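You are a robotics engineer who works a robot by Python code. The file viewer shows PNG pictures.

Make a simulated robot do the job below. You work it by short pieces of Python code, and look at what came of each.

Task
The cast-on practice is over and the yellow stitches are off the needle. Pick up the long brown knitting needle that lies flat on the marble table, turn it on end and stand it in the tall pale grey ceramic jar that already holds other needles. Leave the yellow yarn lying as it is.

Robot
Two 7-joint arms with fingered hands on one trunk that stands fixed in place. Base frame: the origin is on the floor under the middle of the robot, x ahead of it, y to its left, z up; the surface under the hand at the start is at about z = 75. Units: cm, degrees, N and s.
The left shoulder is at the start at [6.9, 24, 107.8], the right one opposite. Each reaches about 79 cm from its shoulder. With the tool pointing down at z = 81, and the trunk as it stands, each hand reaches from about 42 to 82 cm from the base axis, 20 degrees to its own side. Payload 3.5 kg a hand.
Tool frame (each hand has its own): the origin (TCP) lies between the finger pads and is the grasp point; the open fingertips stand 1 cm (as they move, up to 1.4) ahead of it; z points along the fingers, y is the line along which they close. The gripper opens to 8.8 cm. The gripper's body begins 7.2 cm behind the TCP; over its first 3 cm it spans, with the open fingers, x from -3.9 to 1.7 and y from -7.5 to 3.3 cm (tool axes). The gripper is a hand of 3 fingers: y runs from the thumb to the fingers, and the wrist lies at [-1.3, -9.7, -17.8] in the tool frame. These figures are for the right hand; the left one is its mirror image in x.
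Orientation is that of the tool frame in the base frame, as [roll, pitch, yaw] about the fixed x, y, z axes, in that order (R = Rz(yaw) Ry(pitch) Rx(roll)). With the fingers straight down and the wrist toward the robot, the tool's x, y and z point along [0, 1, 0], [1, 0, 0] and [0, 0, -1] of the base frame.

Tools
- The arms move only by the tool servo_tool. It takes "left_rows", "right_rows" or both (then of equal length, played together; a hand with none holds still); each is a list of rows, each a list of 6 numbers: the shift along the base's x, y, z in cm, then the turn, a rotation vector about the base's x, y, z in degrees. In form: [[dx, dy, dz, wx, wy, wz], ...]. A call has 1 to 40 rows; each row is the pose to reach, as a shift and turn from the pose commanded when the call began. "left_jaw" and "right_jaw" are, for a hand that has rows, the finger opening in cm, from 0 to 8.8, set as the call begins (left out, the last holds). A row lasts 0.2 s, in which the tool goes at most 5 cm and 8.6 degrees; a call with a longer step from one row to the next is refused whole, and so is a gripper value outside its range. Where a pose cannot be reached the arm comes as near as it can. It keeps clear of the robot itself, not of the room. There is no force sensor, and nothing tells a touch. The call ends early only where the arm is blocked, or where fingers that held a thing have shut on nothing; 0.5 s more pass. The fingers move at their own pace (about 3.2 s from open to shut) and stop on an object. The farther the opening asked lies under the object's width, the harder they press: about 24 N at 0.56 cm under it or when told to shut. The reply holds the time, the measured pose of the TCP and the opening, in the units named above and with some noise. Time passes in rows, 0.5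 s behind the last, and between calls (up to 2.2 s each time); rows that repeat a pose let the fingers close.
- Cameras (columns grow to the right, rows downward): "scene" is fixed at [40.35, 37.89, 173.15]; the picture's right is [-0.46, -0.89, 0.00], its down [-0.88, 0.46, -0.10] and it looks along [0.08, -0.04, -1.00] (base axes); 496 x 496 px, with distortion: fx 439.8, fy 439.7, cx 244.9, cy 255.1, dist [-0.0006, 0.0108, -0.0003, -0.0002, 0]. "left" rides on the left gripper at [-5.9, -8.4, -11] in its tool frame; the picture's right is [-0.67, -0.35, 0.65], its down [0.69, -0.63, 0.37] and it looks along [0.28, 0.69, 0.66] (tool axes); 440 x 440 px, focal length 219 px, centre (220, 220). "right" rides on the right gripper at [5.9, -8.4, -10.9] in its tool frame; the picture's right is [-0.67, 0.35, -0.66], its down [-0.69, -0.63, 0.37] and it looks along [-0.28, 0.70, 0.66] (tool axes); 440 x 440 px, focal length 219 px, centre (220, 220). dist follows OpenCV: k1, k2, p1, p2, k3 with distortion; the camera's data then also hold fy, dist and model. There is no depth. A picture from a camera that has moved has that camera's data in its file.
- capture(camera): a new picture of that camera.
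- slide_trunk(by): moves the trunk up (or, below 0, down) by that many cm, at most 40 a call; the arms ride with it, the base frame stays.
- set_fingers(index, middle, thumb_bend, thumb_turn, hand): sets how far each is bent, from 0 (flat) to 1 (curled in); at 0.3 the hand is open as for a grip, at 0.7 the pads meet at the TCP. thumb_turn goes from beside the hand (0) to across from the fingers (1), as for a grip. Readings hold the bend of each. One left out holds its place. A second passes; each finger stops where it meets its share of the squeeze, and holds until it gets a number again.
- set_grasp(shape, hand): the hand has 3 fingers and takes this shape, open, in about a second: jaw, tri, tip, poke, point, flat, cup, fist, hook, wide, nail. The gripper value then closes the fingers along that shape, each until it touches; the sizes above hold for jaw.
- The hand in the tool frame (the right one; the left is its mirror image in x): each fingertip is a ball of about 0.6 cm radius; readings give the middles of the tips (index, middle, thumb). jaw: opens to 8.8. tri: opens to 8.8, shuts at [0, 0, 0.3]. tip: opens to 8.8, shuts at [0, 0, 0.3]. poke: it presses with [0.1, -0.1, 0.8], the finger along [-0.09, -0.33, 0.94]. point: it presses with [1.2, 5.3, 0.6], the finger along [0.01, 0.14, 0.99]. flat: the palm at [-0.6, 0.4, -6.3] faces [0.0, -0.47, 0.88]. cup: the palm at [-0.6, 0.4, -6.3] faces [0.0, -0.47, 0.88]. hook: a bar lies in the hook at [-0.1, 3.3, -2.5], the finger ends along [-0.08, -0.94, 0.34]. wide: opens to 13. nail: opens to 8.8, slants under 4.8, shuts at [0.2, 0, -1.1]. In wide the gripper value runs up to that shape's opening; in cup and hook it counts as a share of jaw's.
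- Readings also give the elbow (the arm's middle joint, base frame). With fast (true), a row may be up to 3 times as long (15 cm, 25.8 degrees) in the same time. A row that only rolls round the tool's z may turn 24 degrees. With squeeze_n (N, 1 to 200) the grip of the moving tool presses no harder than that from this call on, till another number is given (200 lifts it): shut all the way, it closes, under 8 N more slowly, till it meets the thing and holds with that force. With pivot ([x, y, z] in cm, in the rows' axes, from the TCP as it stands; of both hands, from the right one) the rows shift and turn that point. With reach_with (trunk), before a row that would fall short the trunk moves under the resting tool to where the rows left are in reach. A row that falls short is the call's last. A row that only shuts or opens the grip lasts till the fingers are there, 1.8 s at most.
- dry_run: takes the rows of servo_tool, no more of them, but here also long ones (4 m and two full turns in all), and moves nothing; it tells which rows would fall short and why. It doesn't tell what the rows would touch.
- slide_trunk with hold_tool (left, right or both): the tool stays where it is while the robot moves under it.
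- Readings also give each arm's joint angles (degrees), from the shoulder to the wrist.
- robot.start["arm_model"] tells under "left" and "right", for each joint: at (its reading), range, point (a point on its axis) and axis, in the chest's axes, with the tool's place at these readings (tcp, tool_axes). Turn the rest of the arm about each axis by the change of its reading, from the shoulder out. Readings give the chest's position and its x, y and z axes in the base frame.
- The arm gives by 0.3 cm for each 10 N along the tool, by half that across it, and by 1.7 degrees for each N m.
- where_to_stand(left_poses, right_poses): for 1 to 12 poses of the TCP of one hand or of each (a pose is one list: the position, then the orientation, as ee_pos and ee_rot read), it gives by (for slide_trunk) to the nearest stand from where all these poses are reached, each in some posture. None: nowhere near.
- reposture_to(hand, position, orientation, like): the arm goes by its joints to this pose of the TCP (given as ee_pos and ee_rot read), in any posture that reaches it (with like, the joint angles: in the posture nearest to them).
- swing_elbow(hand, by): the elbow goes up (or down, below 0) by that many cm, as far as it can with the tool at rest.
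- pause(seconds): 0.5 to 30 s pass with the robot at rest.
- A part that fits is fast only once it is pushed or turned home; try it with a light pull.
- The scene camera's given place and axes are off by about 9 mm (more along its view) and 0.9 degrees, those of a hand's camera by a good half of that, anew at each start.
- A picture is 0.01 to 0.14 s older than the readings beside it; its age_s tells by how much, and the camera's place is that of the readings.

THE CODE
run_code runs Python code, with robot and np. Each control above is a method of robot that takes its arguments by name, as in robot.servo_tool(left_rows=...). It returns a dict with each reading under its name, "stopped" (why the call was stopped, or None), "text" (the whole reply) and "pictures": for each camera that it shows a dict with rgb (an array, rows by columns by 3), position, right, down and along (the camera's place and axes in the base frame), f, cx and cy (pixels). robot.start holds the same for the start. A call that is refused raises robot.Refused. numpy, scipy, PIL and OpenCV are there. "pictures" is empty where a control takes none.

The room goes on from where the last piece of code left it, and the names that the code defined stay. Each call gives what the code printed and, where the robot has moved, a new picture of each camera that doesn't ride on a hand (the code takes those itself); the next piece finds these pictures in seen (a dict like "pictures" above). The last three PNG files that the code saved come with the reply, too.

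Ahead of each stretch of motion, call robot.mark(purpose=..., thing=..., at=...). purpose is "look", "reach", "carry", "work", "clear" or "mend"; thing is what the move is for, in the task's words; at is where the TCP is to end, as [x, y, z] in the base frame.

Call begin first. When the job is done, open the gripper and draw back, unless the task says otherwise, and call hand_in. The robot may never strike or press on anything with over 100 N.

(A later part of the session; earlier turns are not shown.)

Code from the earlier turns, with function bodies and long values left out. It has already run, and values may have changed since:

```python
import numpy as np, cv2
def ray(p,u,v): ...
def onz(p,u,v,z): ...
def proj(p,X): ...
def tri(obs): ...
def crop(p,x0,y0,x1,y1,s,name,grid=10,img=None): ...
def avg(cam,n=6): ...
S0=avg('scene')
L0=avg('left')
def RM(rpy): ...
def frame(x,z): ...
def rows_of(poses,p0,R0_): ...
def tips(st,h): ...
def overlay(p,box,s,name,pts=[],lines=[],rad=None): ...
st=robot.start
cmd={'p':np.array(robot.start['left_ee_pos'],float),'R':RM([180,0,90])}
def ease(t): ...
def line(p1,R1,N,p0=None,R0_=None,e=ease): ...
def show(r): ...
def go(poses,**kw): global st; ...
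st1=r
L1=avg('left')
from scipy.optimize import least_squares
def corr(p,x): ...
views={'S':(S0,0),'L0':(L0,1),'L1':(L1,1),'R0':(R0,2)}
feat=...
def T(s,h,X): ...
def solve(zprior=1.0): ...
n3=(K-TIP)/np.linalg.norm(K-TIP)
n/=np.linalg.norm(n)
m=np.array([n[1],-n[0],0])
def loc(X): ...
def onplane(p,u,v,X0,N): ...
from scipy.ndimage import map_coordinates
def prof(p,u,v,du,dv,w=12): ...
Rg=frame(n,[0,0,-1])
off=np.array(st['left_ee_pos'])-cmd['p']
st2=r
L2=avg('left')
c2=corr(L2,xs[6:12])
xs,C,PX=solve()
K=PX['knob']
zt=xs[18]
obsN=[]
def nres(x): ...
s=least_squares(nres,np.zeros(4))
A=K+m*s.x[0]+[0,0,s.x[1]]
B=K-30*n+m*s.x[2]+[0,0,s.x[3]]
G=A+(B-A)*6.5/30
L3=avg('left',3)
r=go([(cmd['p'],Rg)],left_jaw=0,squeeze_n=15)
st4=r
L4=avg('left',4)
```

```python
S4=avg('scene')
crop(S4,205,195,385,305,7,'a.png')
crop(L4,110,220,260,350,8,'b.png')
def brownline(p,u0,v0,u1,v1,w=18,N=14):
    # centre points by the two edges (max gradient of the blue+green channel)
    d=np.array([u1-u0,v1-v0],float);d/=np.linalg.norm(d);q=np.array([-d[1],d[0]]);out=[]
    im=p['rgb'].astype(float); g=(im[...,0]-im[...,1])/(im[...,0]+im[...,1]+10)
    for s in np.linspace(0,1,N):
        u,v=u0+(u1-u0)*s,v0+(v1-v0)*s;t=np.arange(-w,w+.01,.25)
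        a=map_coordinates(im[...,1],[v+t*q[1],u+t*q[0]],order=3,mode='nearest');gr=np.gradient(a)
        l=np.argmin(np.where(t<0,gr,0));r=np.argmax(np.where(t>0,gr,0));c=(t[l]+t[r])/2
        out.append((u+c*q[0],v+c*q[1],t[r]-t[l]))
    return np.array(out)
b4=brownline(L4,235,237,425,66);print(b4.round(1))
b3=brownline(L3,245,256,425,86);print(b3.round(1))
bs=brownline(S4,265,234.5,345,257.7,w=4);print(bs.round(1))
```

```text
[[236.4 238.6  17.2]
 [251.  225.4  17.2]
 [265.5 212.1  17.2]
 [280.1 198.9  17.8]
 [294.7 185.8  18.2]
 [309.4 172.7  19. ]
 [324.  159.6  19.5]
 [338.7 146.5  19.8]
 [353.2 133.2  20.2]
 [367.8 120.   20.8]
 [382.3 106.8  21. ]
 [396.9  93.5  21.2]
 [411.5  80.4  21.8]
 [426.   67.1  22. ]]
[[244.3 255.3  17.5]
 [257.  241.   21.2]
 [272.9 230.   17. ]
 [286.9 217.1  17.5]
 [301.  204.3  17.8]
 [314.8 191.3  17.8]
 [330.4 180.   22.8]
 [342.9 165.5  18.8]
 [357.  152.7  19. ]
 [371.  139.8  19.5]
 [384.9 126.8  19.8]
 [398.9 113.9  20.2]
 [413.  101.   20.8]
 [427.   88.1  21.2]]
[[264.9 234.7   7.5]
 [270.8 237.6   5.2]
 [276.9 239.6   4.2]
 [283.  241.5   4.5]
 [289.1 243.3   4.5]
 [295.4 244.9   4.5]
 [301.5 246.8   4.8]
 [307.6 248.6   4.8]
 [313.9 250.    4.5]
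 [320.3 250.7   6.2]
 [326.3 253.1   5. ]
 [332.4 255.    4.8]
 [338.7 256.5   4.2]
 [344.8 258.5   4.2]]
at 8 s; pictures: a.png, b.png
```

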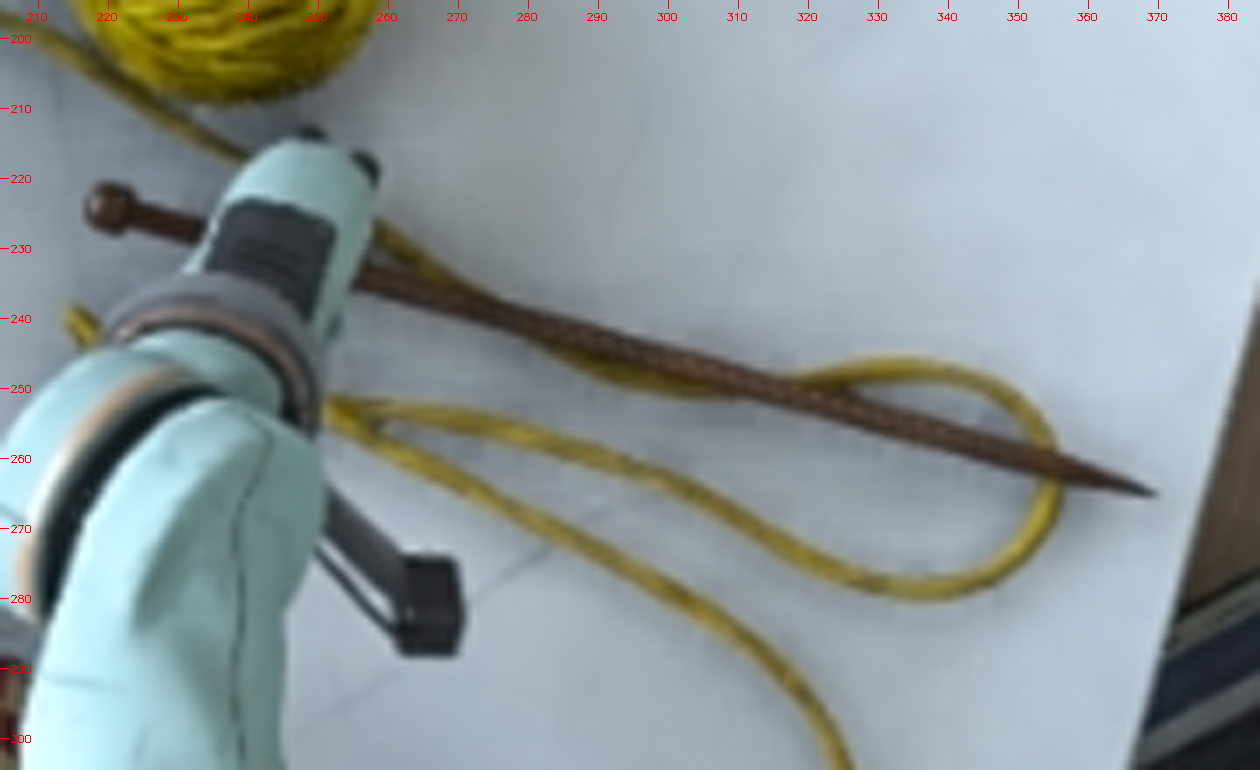

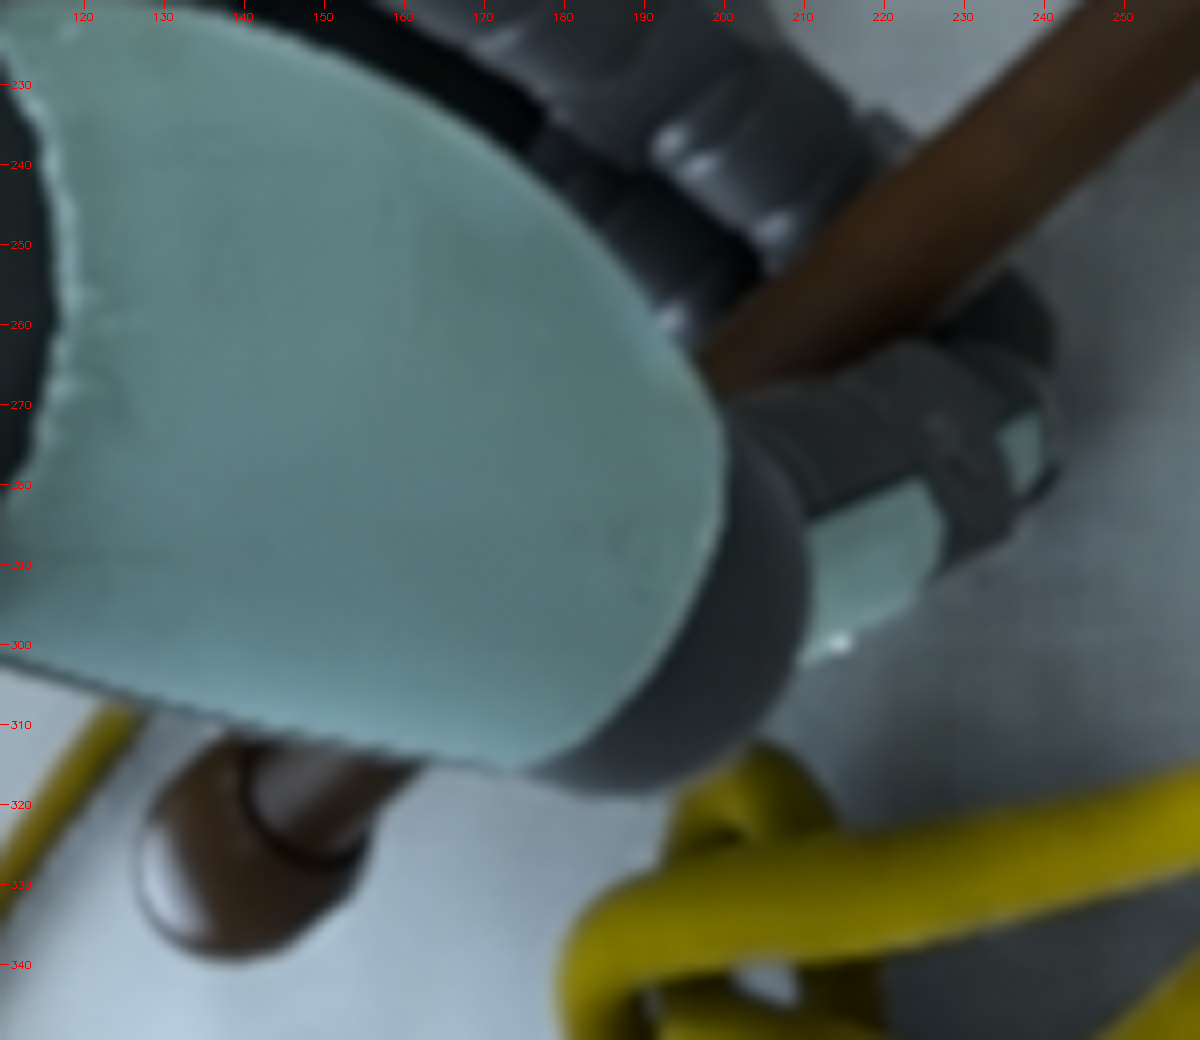

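```python
def plane(p,pts):
    D=np.array([ray(p,u,v)[1] for u,v in pts]);N=np.linalg.svd(D)[2][-1];return np.array(p['position']),N
def isect(P1,P2,near):
    d=np.cross(P1[1],P2[1]);d/=np.linalg.norm(d)
    X=np.linalg.solve(np.array([P1[1],P2[1],d]),[P1[1]@P1[0],P2[1]@P2[0],d@near]);return X,d
CS=C['S']
for nm,Lx,b,sp in [('before',L3,b3[[0,2,3,4,5,7,8,9,10,11,12,13]],[(220.5,225.8),(369.5,267.3)]),('after',L4,b4,[(220.3,224.2),(370,265.2)])]:
    X,d=isect(plane(corr(Lx,xs[6:12]),b[:,:2]),plane(CS,sp),np.array(st['left_ee_pos']));d*=np.sign(d@n)
    print(nm,loc(X+6.4*d),loc(X),loc(X-12*d),loc(X-24.5*d),np.degrees(np.arcsin(d[2])))
    print(RM(st['left_ee_rot']).inv().apply(X-st['left_ee_pos']))
```

```text
before [ 0.12 -0.03  1.12] [-6.28 -0.02  1.16] [-1.828e+01 -1.000e-02  1.250e+00] [-30.78  -0.     1.34] -0.404876813915021
[ 0.00161782  0.03112198 -0.28140507]
after [0.   0.05 3.02] [-6.39  0.14  2.64] [-18.37   0.31   1.94] [-30.84   0.48   1.2 ] 3.3728077915951826
[-0.10368316  0.18980368 -1.76170393]
at 8 s; pictures: none, as the robot has not moved
```

```python
robot.mark(purpose='carry',thing='long brown knitting needle',at=[52.4,31.8,76.8])
r=go(line(cmd['p']+[0,0,0.6],Rg,2))
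L5=avg('left',4);S5=avg('scene',4)
b5=brownline(L5,235,237,425,68);print(b5.round(1))
crop(S5,205,195,385,305,7,'a.png')
crop(L5,110,220,260,350,8,'b.png')
```

```text
stopped None
clock 9.1
left_ee_pos [52.47, 31.59, 76.77]
left_ee_rot [-179.9, 0.1, 45.5]
left_finger_gap 0.06
left_bend [0.71, 0.72, 0.69, 1.0]
left_fingertips [[-0.23, 0.45, 0.21], [0.93, -0.07, 0.22], [0.15, -0.34, -0.03]]
left_joint angles [32.9, 68.7, -25.8, 99.9, 98.4, -61.3, -4.3]
left_elbow [19.75, 50.22, 97.26]
chest position [4.07, 0.13, 108.25]
cmd [52.56 31.75 76.6 ] [180.    0.   45.9]
[[236.8 239.1  17. ]
 [252.9 227.6  20.8]
 [266.5 213.5  17.2]
 [281.3 200.8  18.5]
 [296.1 188.   18.5]
 [311.  175.3  18.8]
 [325.8 162.5  19.5]
 [340.6 149.7  19.5]
 [355.5 137.   20.2]
 [370.2 124.1  20.5]
 [385.  111.3  21. ]
 [399.8  98.5  21. ]
 [414.6  85.8  21.8]
 [429.4  73.   21.8]]
at 9 s; pictures: scene, a.png, b.png
```

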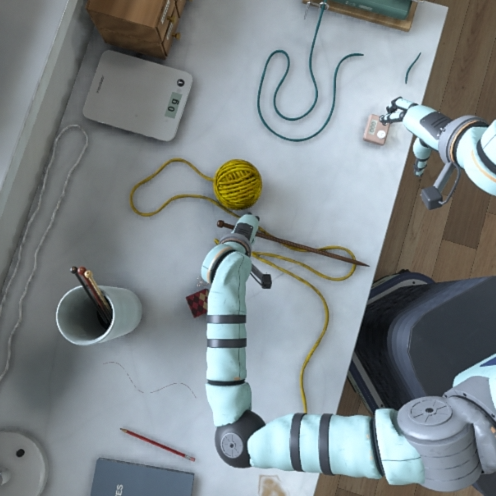

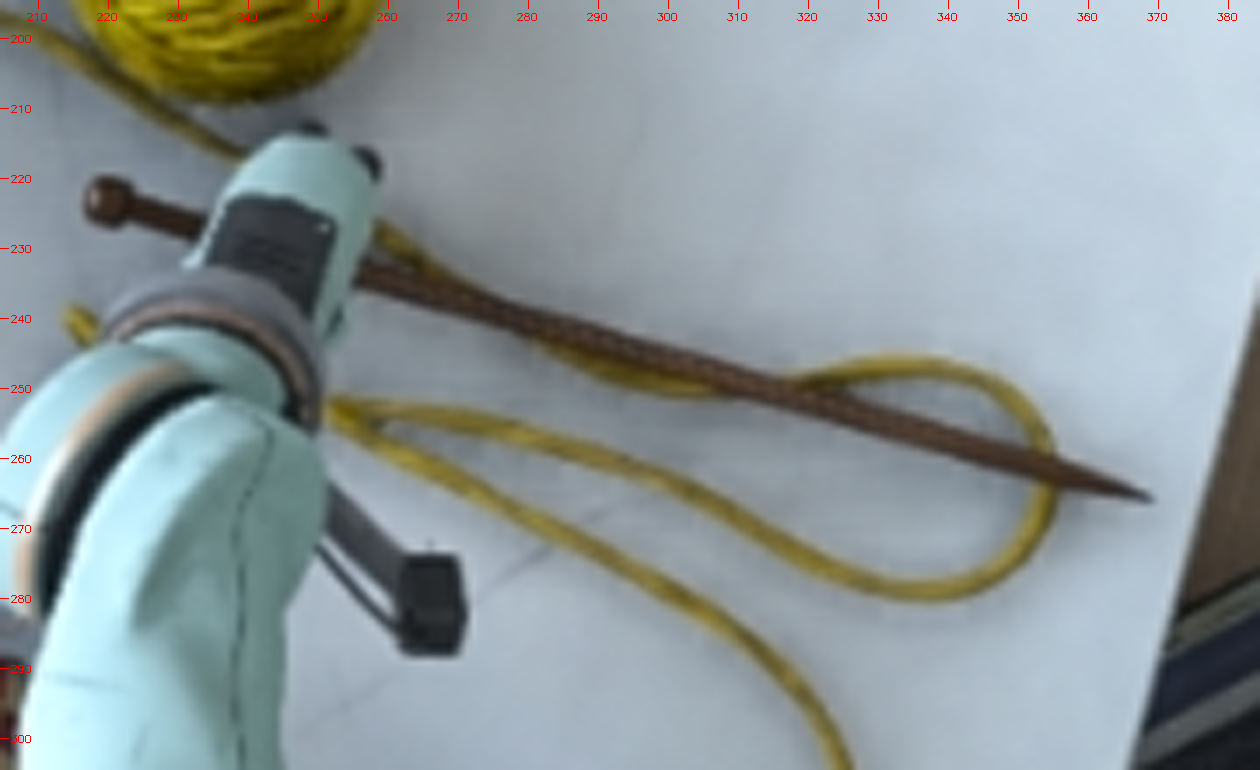

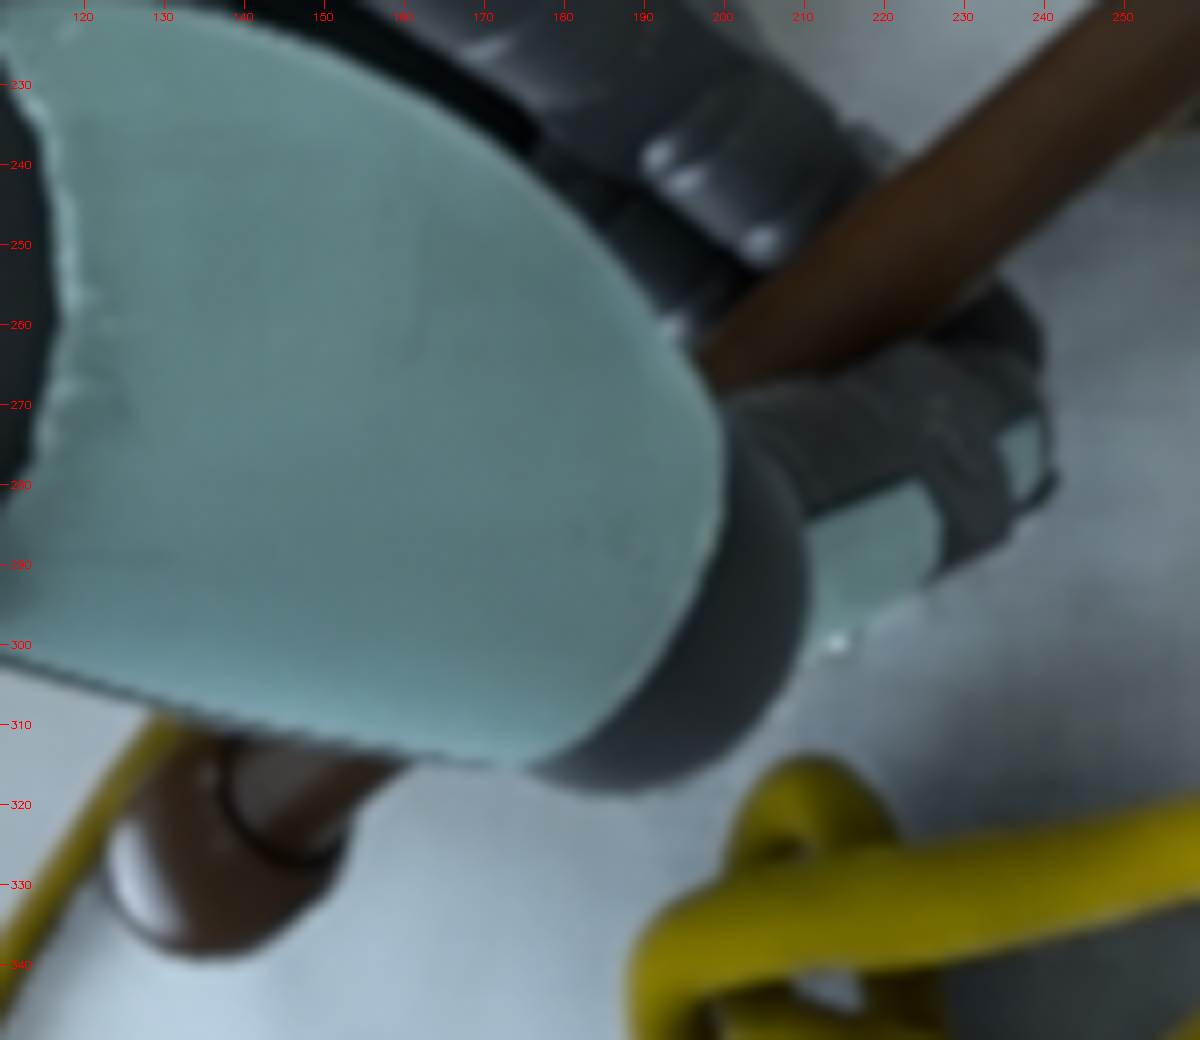

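```python
robot.mark(purpose='mend',thing='long brown knitting needle',at=[52.4,31.7,76.8])
r=go([(cmd['p'],Rg)],left_jaw=2.0)
L6=avg('left',4);S6=avg('scene',4)
crop(S6,205,195,385,305,7,'a.png')
overlay(corr(L6,xs[6:12]),(140,60,440,360),4,'b.png',list(tips(st,'left')),rad=.6)
```

```text
stopped None
clock 10.1
left_ee_pos [52.43, 31.64, 76.78]
left_ee_rot [180.0, 0.0, 45.8]
left_finger_gap 2.06
left_bend [0.61, 0.61, 0.6, 1.0]
left_fingertips [[-0.51, 1.56, 0.31], [0.91, 1.66, 0.29], [0.04, -1.67, 0.12]]
left_joint angles [32.8, 68.8, -25.7, 99.9, 98.5, -61.3, -4.3]
left_elbow [19.41, 50.17, 96.98]
chest position [4.07, 0.13, 108.25]
cmd [52.56 31.75 76.6 ] [180.    0.   45.9]
at 10 s; pictures: scene, a.png, b.png
```

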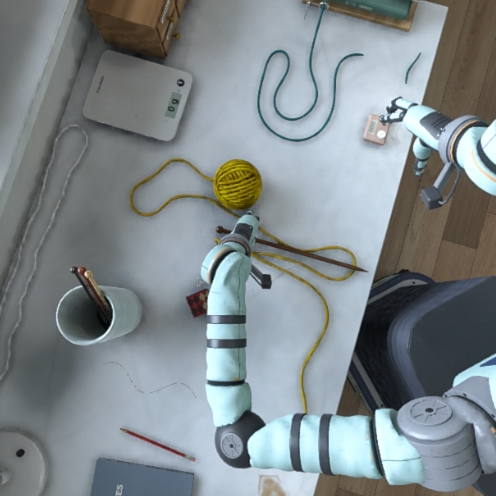

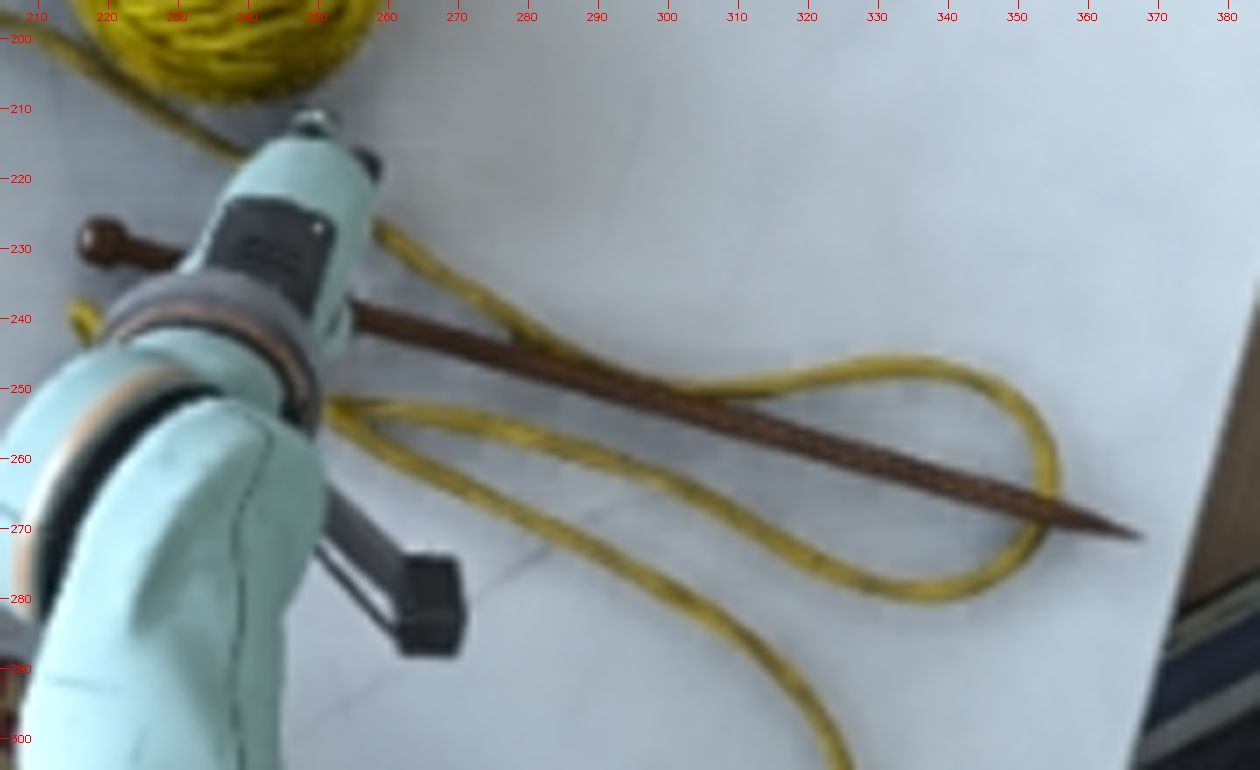

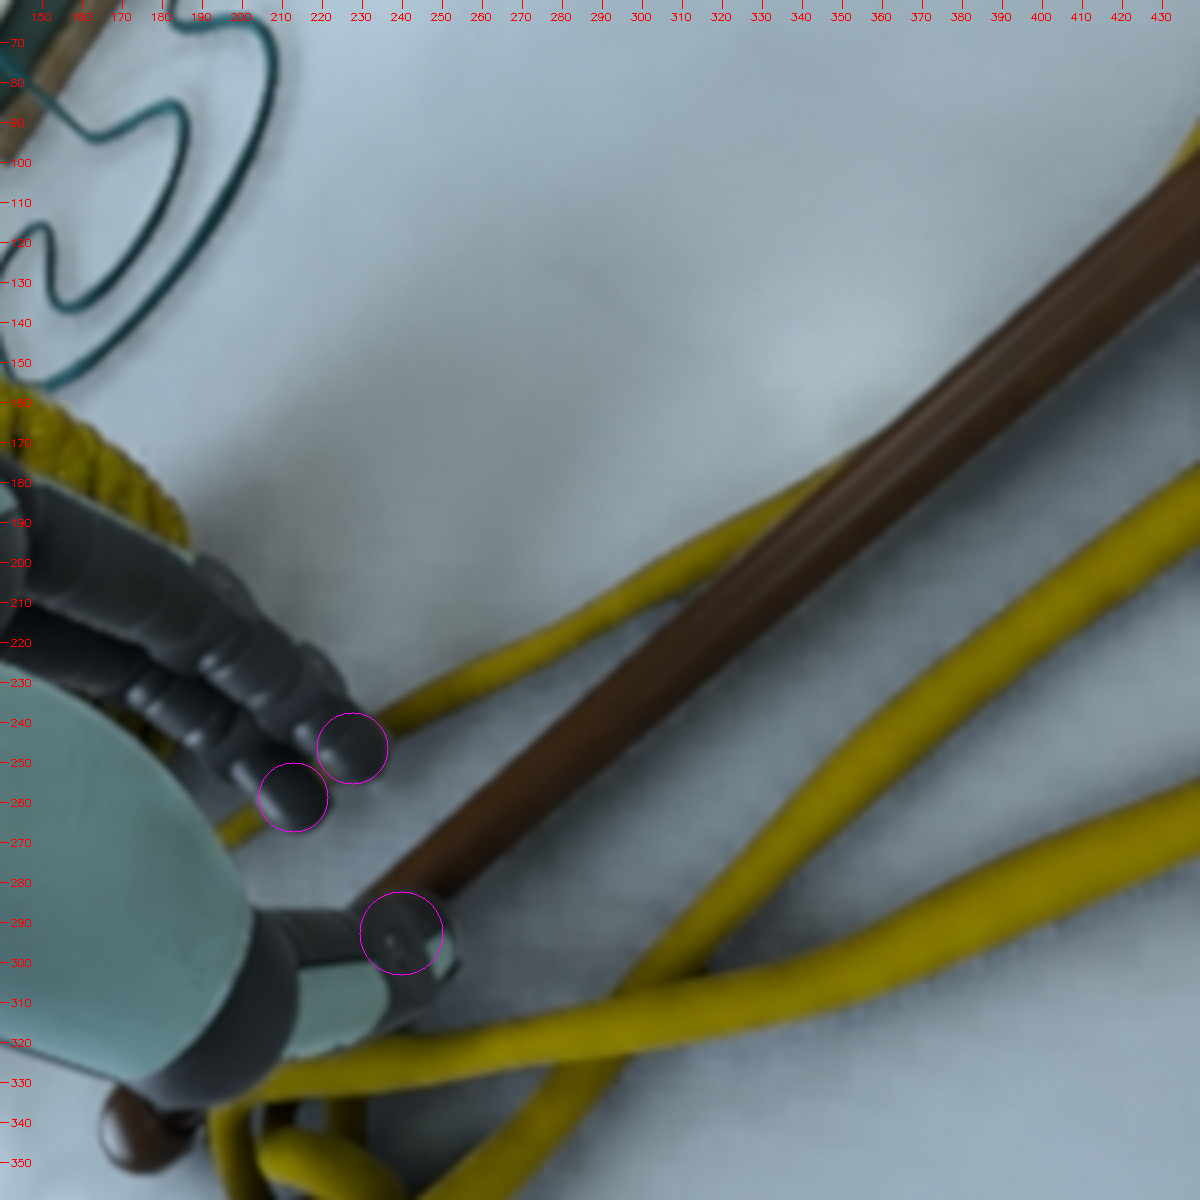

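```python
b6=brownline(L6,255,270,420,128);print(b6.round(1))
def inhand(Lx,b,sp):
    X,d=isect(plane(corr(Lx,xs[6:12]),b[:,:2]),plane(CS,sp),np.array(st['left_ee_pos']));d*=np.sign(d@RM(st['left_ee_rot']).apply([1,0,0]))
    Ri=RM(st['left_ee_rot']).inv()
    print(loc(X+6.4*d),loc(X),loc(X-12*d),loc(X-24.5*d),np.degrees(np.arcsin(d[2])))
    print('tool',Ri.apply(X-st['left_ee_pos']).round(2),Ri.apply(d).round(4));return X,d
inhand(L6,b6[[0,1,2,3,4,9,10,11,12]],[(219.5,229),(367.8,271.3)])
print(loc(tri([(corr(L6,xs[6:12]),175.5,341.5),(CS,219.5,229)])[0]))
crop(L6,170,200,290,340,8,'a.png')
crop(L3,170,200,290,340,8,'b.png')
R6=avg('right',3);crop(R6,0,0,440,440,2,'c.png',grid=20)
```

```text
[[255.7 270.9  16.2]
 [268.3 259.8  16. ]
 [281.  248.9  17. ]
 [293.7 238.   17.5]
 [306.3 227.   17.8]
 [319.2 216.2  18.2]
 [328.5 201.4  28. ]
 [342.4 191.8  24.5]
 [356.  182.   22. ]
 [369.5 172.   19.2]
 [382.1 161.   20. ]
 [394.8 150.   20.5]
 [407.4 139.   20.8]
 [420.  128.   21. ]]
[ 0.01 -0.69  0.44] [-6.39 -0.73  0.57] [-18.38  -0.82   0.82] [-30.88  -0.9    1.08] -1.1818475102087778
tool [-0.01 -0.81  0.93] [0.9998 0.0055 0.0206]
[ 0.07 -0.84  0.78]
at 10 s; pictures: a.png, b.png, c.png
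```

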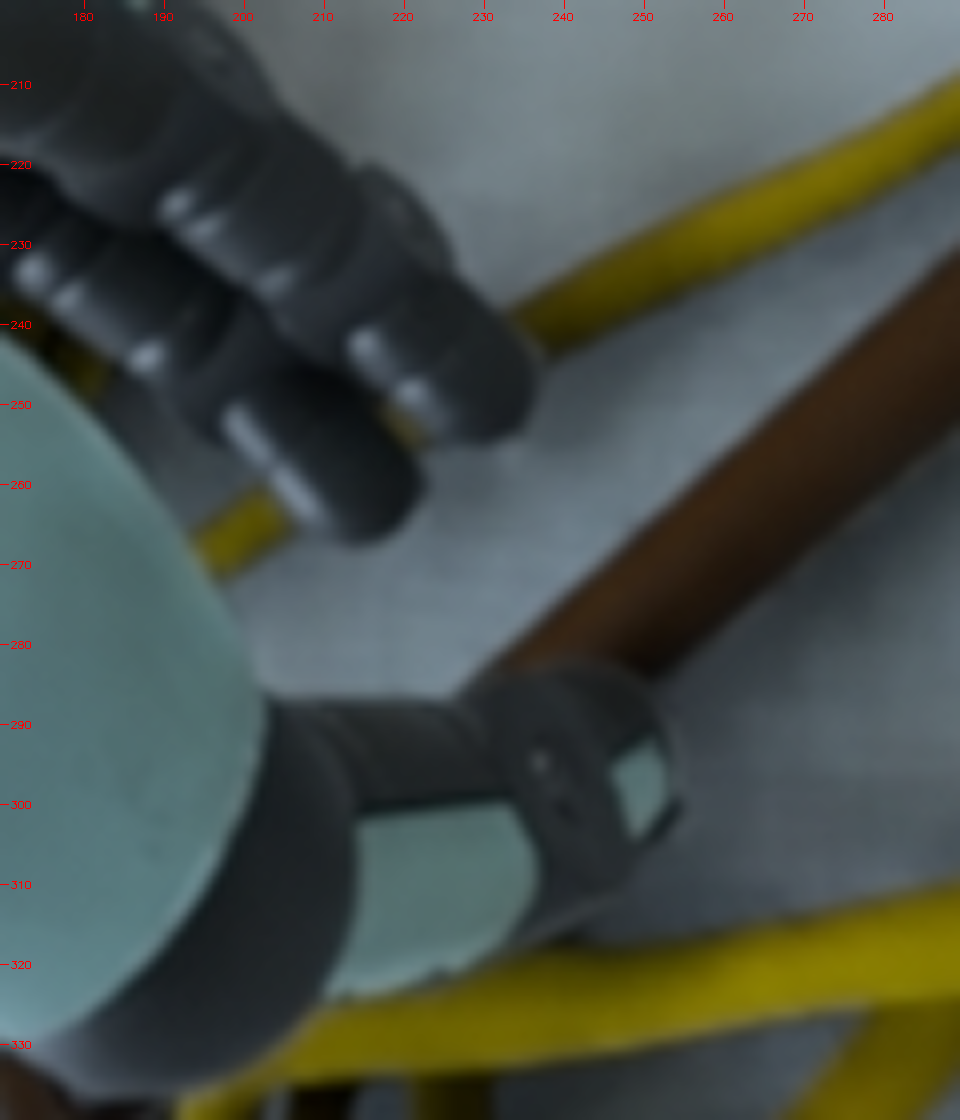

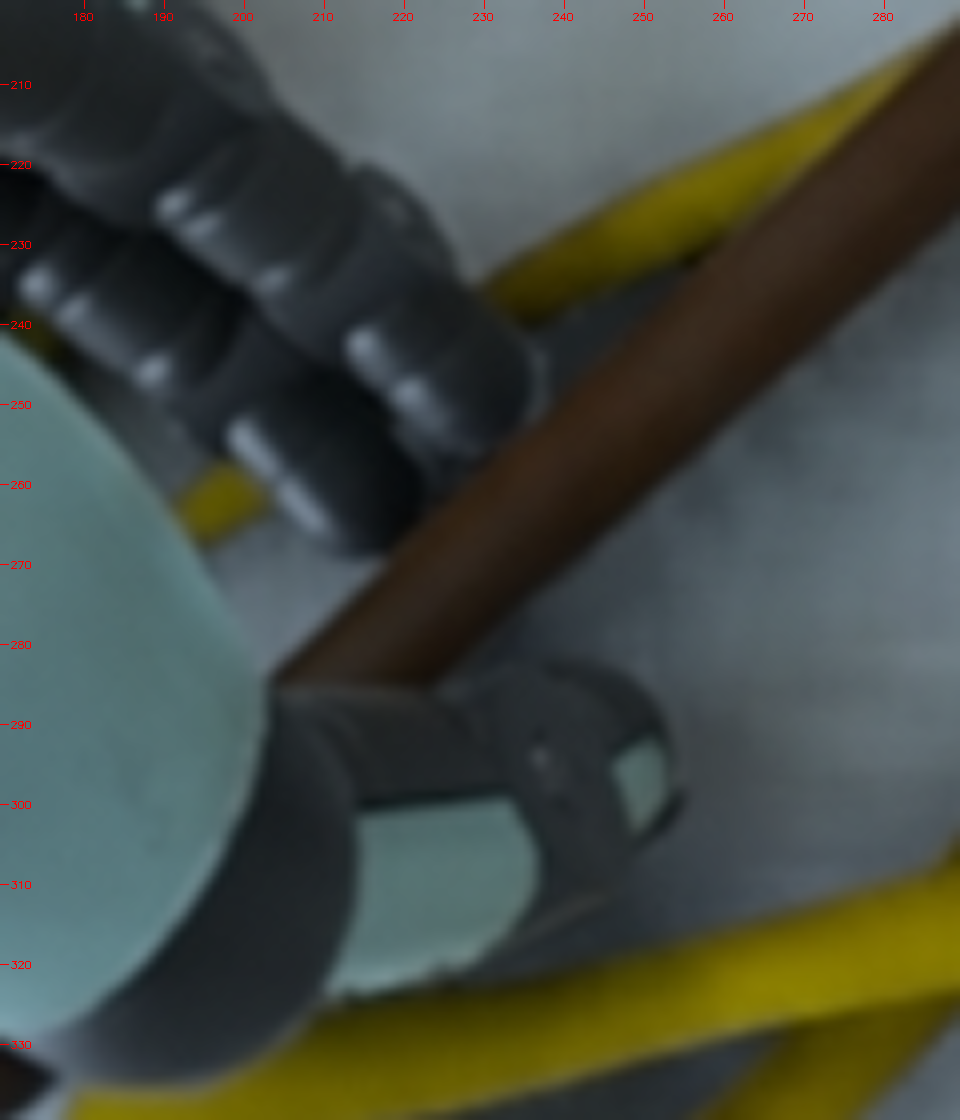

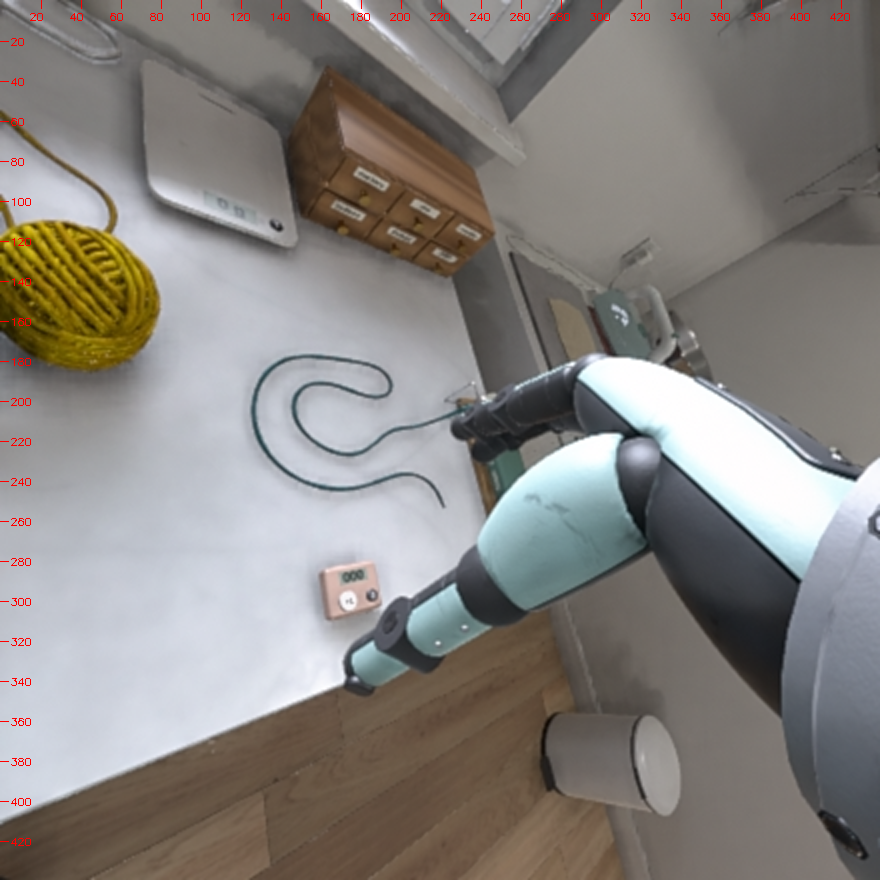

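```python
p0=cmd['p'].copy()
robot.mark(purpose='mend',thing='long brown knitting needle',at=[50.9,31.2,76.1])
poses=[(p0-0.3*m-0.5*n,Rg),(p0-0.65*m-1.1*n+[0,0,-.15],Rg),(p0-0.75*m-1.4*n+[0,0,-.45],Rg),(p0-0.75*m-1.4*n+[0,0,-.66],Rg)]
r=go(poses)
L7=avg('left',4);S7=avg('scene',4)
crop(S7,205,195,385,305,7,'a.png')
overlay(corr(L7,xs[6:12]),(140,60,440,360),4,'b.png',list(tips(st,'left')),rad=.6)
```

```text
stopped None
clock 11.4
left_ee_pos [50.76, 31.17, 76.06]
left_ee_rot [179.9, 0.0, 45.8]
left_finger_gap 2.14
left_bend [0.61, 0.61, 0.6, 1.0]
left_fingertips [[-0.51, 1.56, 0.31], [0.91, 1.66, 0.29], [0.04, -1.67, 0.12]]
left_joint angles [29.8, 69.7, -25.3, 103.3, 96.2, -59.2, -2.9]
left_elbow [18.35, 50.54, 97.25]
chest position [4.07, 0.13, 108.25]
cmd [51.04 31.27 75.94] [180.    0.   45.9]
at 11 s; pictures: scene, a.png, b.png
```

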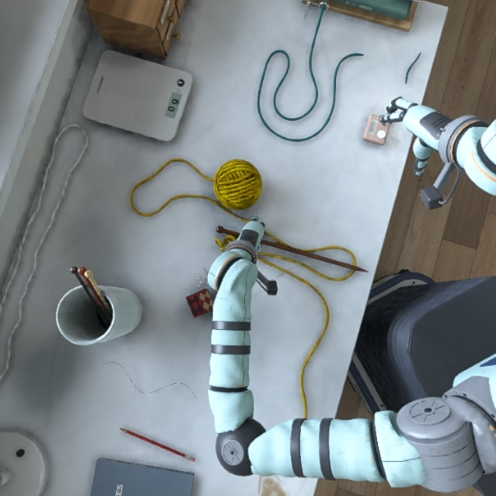

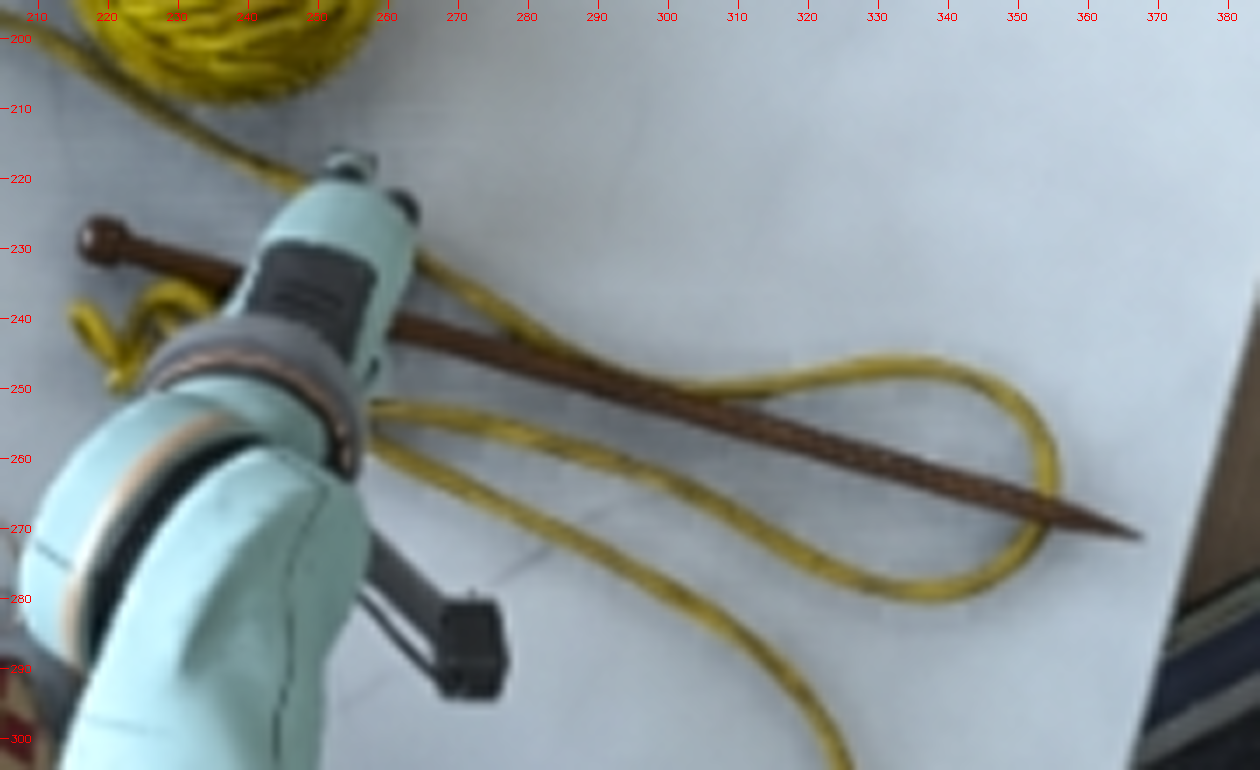

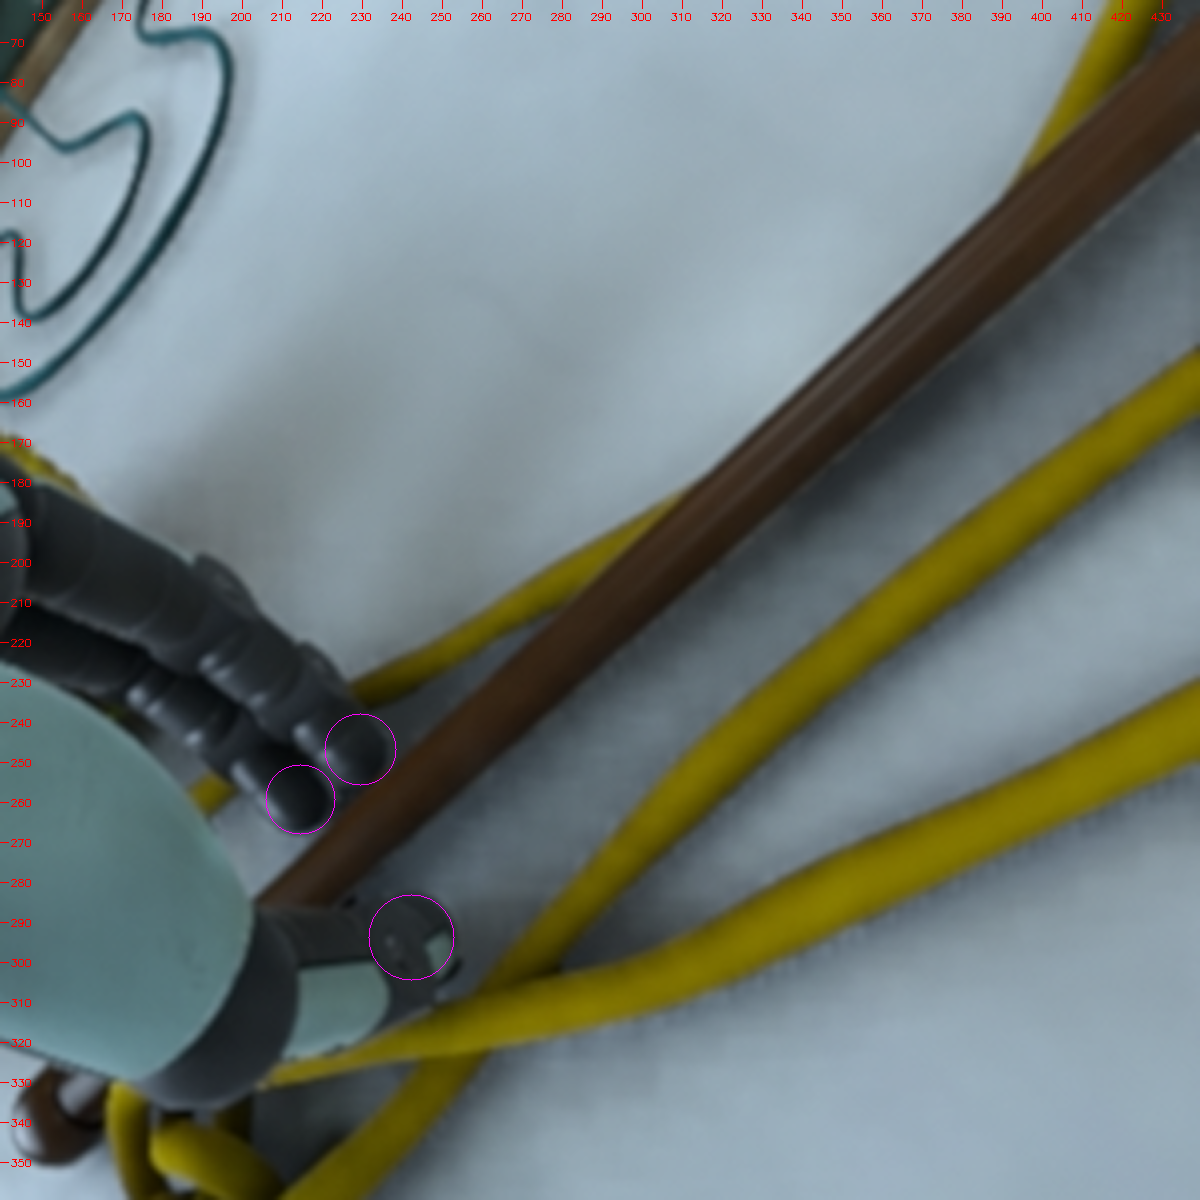

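```python
# hand camera in the tool frame (averaged)
pairs=[(L0,robot.start),(L1,st1),(L2,st2),(L4,st4),(L7,st)]
cam={'f':219.2,'cx':220.,'cy':220.}
for k in ['position','right','down','along']:
    v=[RM(s['left_ee_rot']).inv().apply(p[k]-(np.array(s['left_ee_pos']) if k=='position' else 0)) for p,s in pairs]
    cam[k]=np.mean(v,0);print(k,np.round(v,3).tolist())
CT=corr(cam,xs[6:12])
for s_,obs in [(robot.start,[(211.3,214.7),(200,227.3)]),(st1,[(228.3,246),(214.3,260.3)]),(st,[(228.3,246.7),(213.7,259.3)])]:
    print([ (proj(CT,t)-o).round(1) for t,o in zip(s_['left_fingertips'],obs)])
b7=brownline(L7,245,256,425,87);print(b7.round(2))
for nm,b in [('L3',b3[[0,2,3,4,5,7,8,9,10,11,12,13]]),('L6',b6[[0,1,2,3,4,9,10,11,12]]),('L7',b7[[0,1,2,6,7,8,9,10]])]:
    o,N=plane(CT,b[:,:2]); print(nm,'z at y=0',(o@N)/N[2],'dz/dy',-N[1]/N[2],'dz/dx',-N[0]/N[2])
def match(A,B,box):
    x0,y0,x1,y1=box;s=8
    a=cv2.resize(A['rgb'][y0:y1,x0:x1],None,fx=s,fy=s,interpolation=cv2.INTER_CUBIC);b=cv2.resize(B['rgb'][y0-12:y1+12,x0-12:x1+12],None,fx=s,fy=s,interpolation=cv2.INTER_CUBIC)
    r=cv2.matchTemplate(b,a,cv2.TM_CCOEFF_NORMED);return np.array(cv2.minMaxLoc(r)[3])/s-12
sh=match(S4,S7,(236,219,254,240));print(sh,loc(onz(CS,245+sh[0],230+sh[1],88))-loc(onz(CS,245,230,88)))
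for nm,S_,pts in [('S0',S0,[(232,229),(240,231.3),(250,234),(258,236.3)]),('S7',S7,[(226,231),(264,241.5),(268,242.6),(272,243.8)])]:
    print(nm,[loc(onz(CS,*prof(S_,u,v,-.27,.96,5)[:2],76.1)).tolist() for u,v in pts])
```

```text
position [[-5.92, -8.361, -10.835], [-5.706, -8.375, -10.834], [-5.954, -8.311, -10.899], [-6.07, -8.263, -10.969], [-5.696, -8.363, -10.875]]
right [[-0.669, -0.351, 0.655], [-0.671, -0.35, 0.654], [-0.669, -0.349, 0.656], [-0.669, -0.35, 0.655], [-0.67, -0.351, 0.654]]
down [[0.686, -0.63, 0.363], [0.685, -0.63, 0.366], [0.687, -0.628, 0.366], [0.687, -0.629, 0.365], [0.686, -0.629, 0.366]]
along [[0.286, 0.693, 0.662], [0.284, 0.693, 0.662], [0.284, 0.695, 0.66], [0.284, 0.694, 0.661], [0.283, 0.694, 0.662]]
[array([0.2, 1.8]), array([-0.1,  1.8])]
[array([-0.5,  1.6]), array([0.1, 1. ])]
[array([0. , 1.8]), array([-0.3,  1.6])]
[[244.66 255.64  16.5 ]
 [258.68 242.82  16.  ]
 [272.86 230.18  17.  ]
 [285.94 216.36  19.25]
 [300.81 204.46  17.75]
 [314.74 191.55  18.  ]
 [328.85 178.82  18.25]
 [342.78 165.91  18.5 ]
 [356.8  153.09  19.  ]
 [370.81 140.28  19.5 ]
 [384.92 127.55  20.25]
 [398.68 114.46  21.  ]
 [412.87 101.82  21.  ]
 [427.14  89.28  20.75]]
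L3 z at y=0 -0.06532409796800862 dz/dy 1.4103381383568954 dz/dx 0.011227140648647355
L6 z at y=0 2.0204843442546867 dz/dy 1.7026747697644156 dz/dx 0.011054760197226001
L7 z at y=0 -0.0622281803986723 dz/dy 1.4129138369835956 dz/dx 0.008489183925569426
[5.625 5.875] [-1.37 -0.81  0.  ]
S0 [[-2.66, -0.07, 0.82], [-4.52, -0.05, 0.82], [-6.82, -0.03, 0.82], [-8.67, -0.04, 0.82]]
S7 [[-1.5, -0.8, 0.82], [-10.27, -0.82, 0.82], [-11.19, -0.79, 0.82], [-12.11, -0.84, 0.82]]
at 11 s; pictures: none, as the robot has not moved
```

```python
robot.mark(purpose='mend',thing='long brown knitting needle',at=[50.8,31.2,76.35])
p1=cmd['p']+[0,0,0.27]
r=go([(p1,Rg),(p1,Rg)],left_jaw=0,squeeze_n=5)
L8=avg('left',4);S8=avg('scene',4)
crop(S8,205,195,385,305,7,'a.png')
overlay(CT|{'rgb':L8['rgb']},(120,60,440,370),4,'b.png',st['left_fingertips'],rad=.6)
print(r['text'])
```

```text
stopped None
clock 12.3
left_ee_pos [50.74, 31.17, 76.5]
left_ee_rot [179.9, 0.0, 45.8]
left_finger_gap 0.62
left_bend [0.67, 0.68, 0.65, 1.0]
left_fingertips [[-0.54, 0.74, 0.42], [0.97, 0.81, 0.33], [0.02, -1.19, 0.18]]
left_joint angles [30.1, 69.9, -25.3, 103.4, 96.5, -59.5, -2.7]
left_elbow [18.61, 50.89, 97.18]
chest position [4.06, 0.12, 108.25]
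cmd [51.04 31.27 76.21] [180.    0.   45.9]
clock: 12.3
left_ee_pos: [50.74, 31.17, 76.5]
left_ee_rot: [179.9, 0.0, 45.8]
left_finger_gap: 0.62
left_shape: jaw
left_bend: [0.67, 0.68, 0.65, 1.0]
left_fingertips: [[-0.54, 0.74, 0.42], [0.97, 0.81, 0.33], [0.02, -1.19, 0.18]]
left_joint angles: [30.1, 69.9, -25.3, 103.4, 96.5, -59.5, -2.7]
left_elbow: [18.61, 50.89, 97.18]
right_ee_pos: [49.66, 5.84, 106.37]
right_ee_rot: [-179.9, 0.1, 90.0]
right_finger_gap: 8.77
right_shape: jaw
right_bend: [0.3, 0.3, 0.3, 0.97]
right_fingertips: [[0.55, 4.92, 0.23], [-0.96, 5.0, 0.28], [0.05, -5.02, 0.19]]
right_joint angles: [134.8, 36.2, -87.7, 97.4, -122.8, 96.2, -117.9]
right_elbow: [34.76, -23.98, 127.14]
left joints allow a turn about the tool's z of: [240.0, -110.0]
trunk travel left (down, up): [-16.5, 29.0]
chest position: [4.06, 0.12, 108.25]
chest axes: [[0.9743, -0.0003, -0.2254], [0.0, 1.0, -0.0015], [0.2254, 0.0015, 0.9743]]
at 13 s; pictures: scene, a.png, b.png
```

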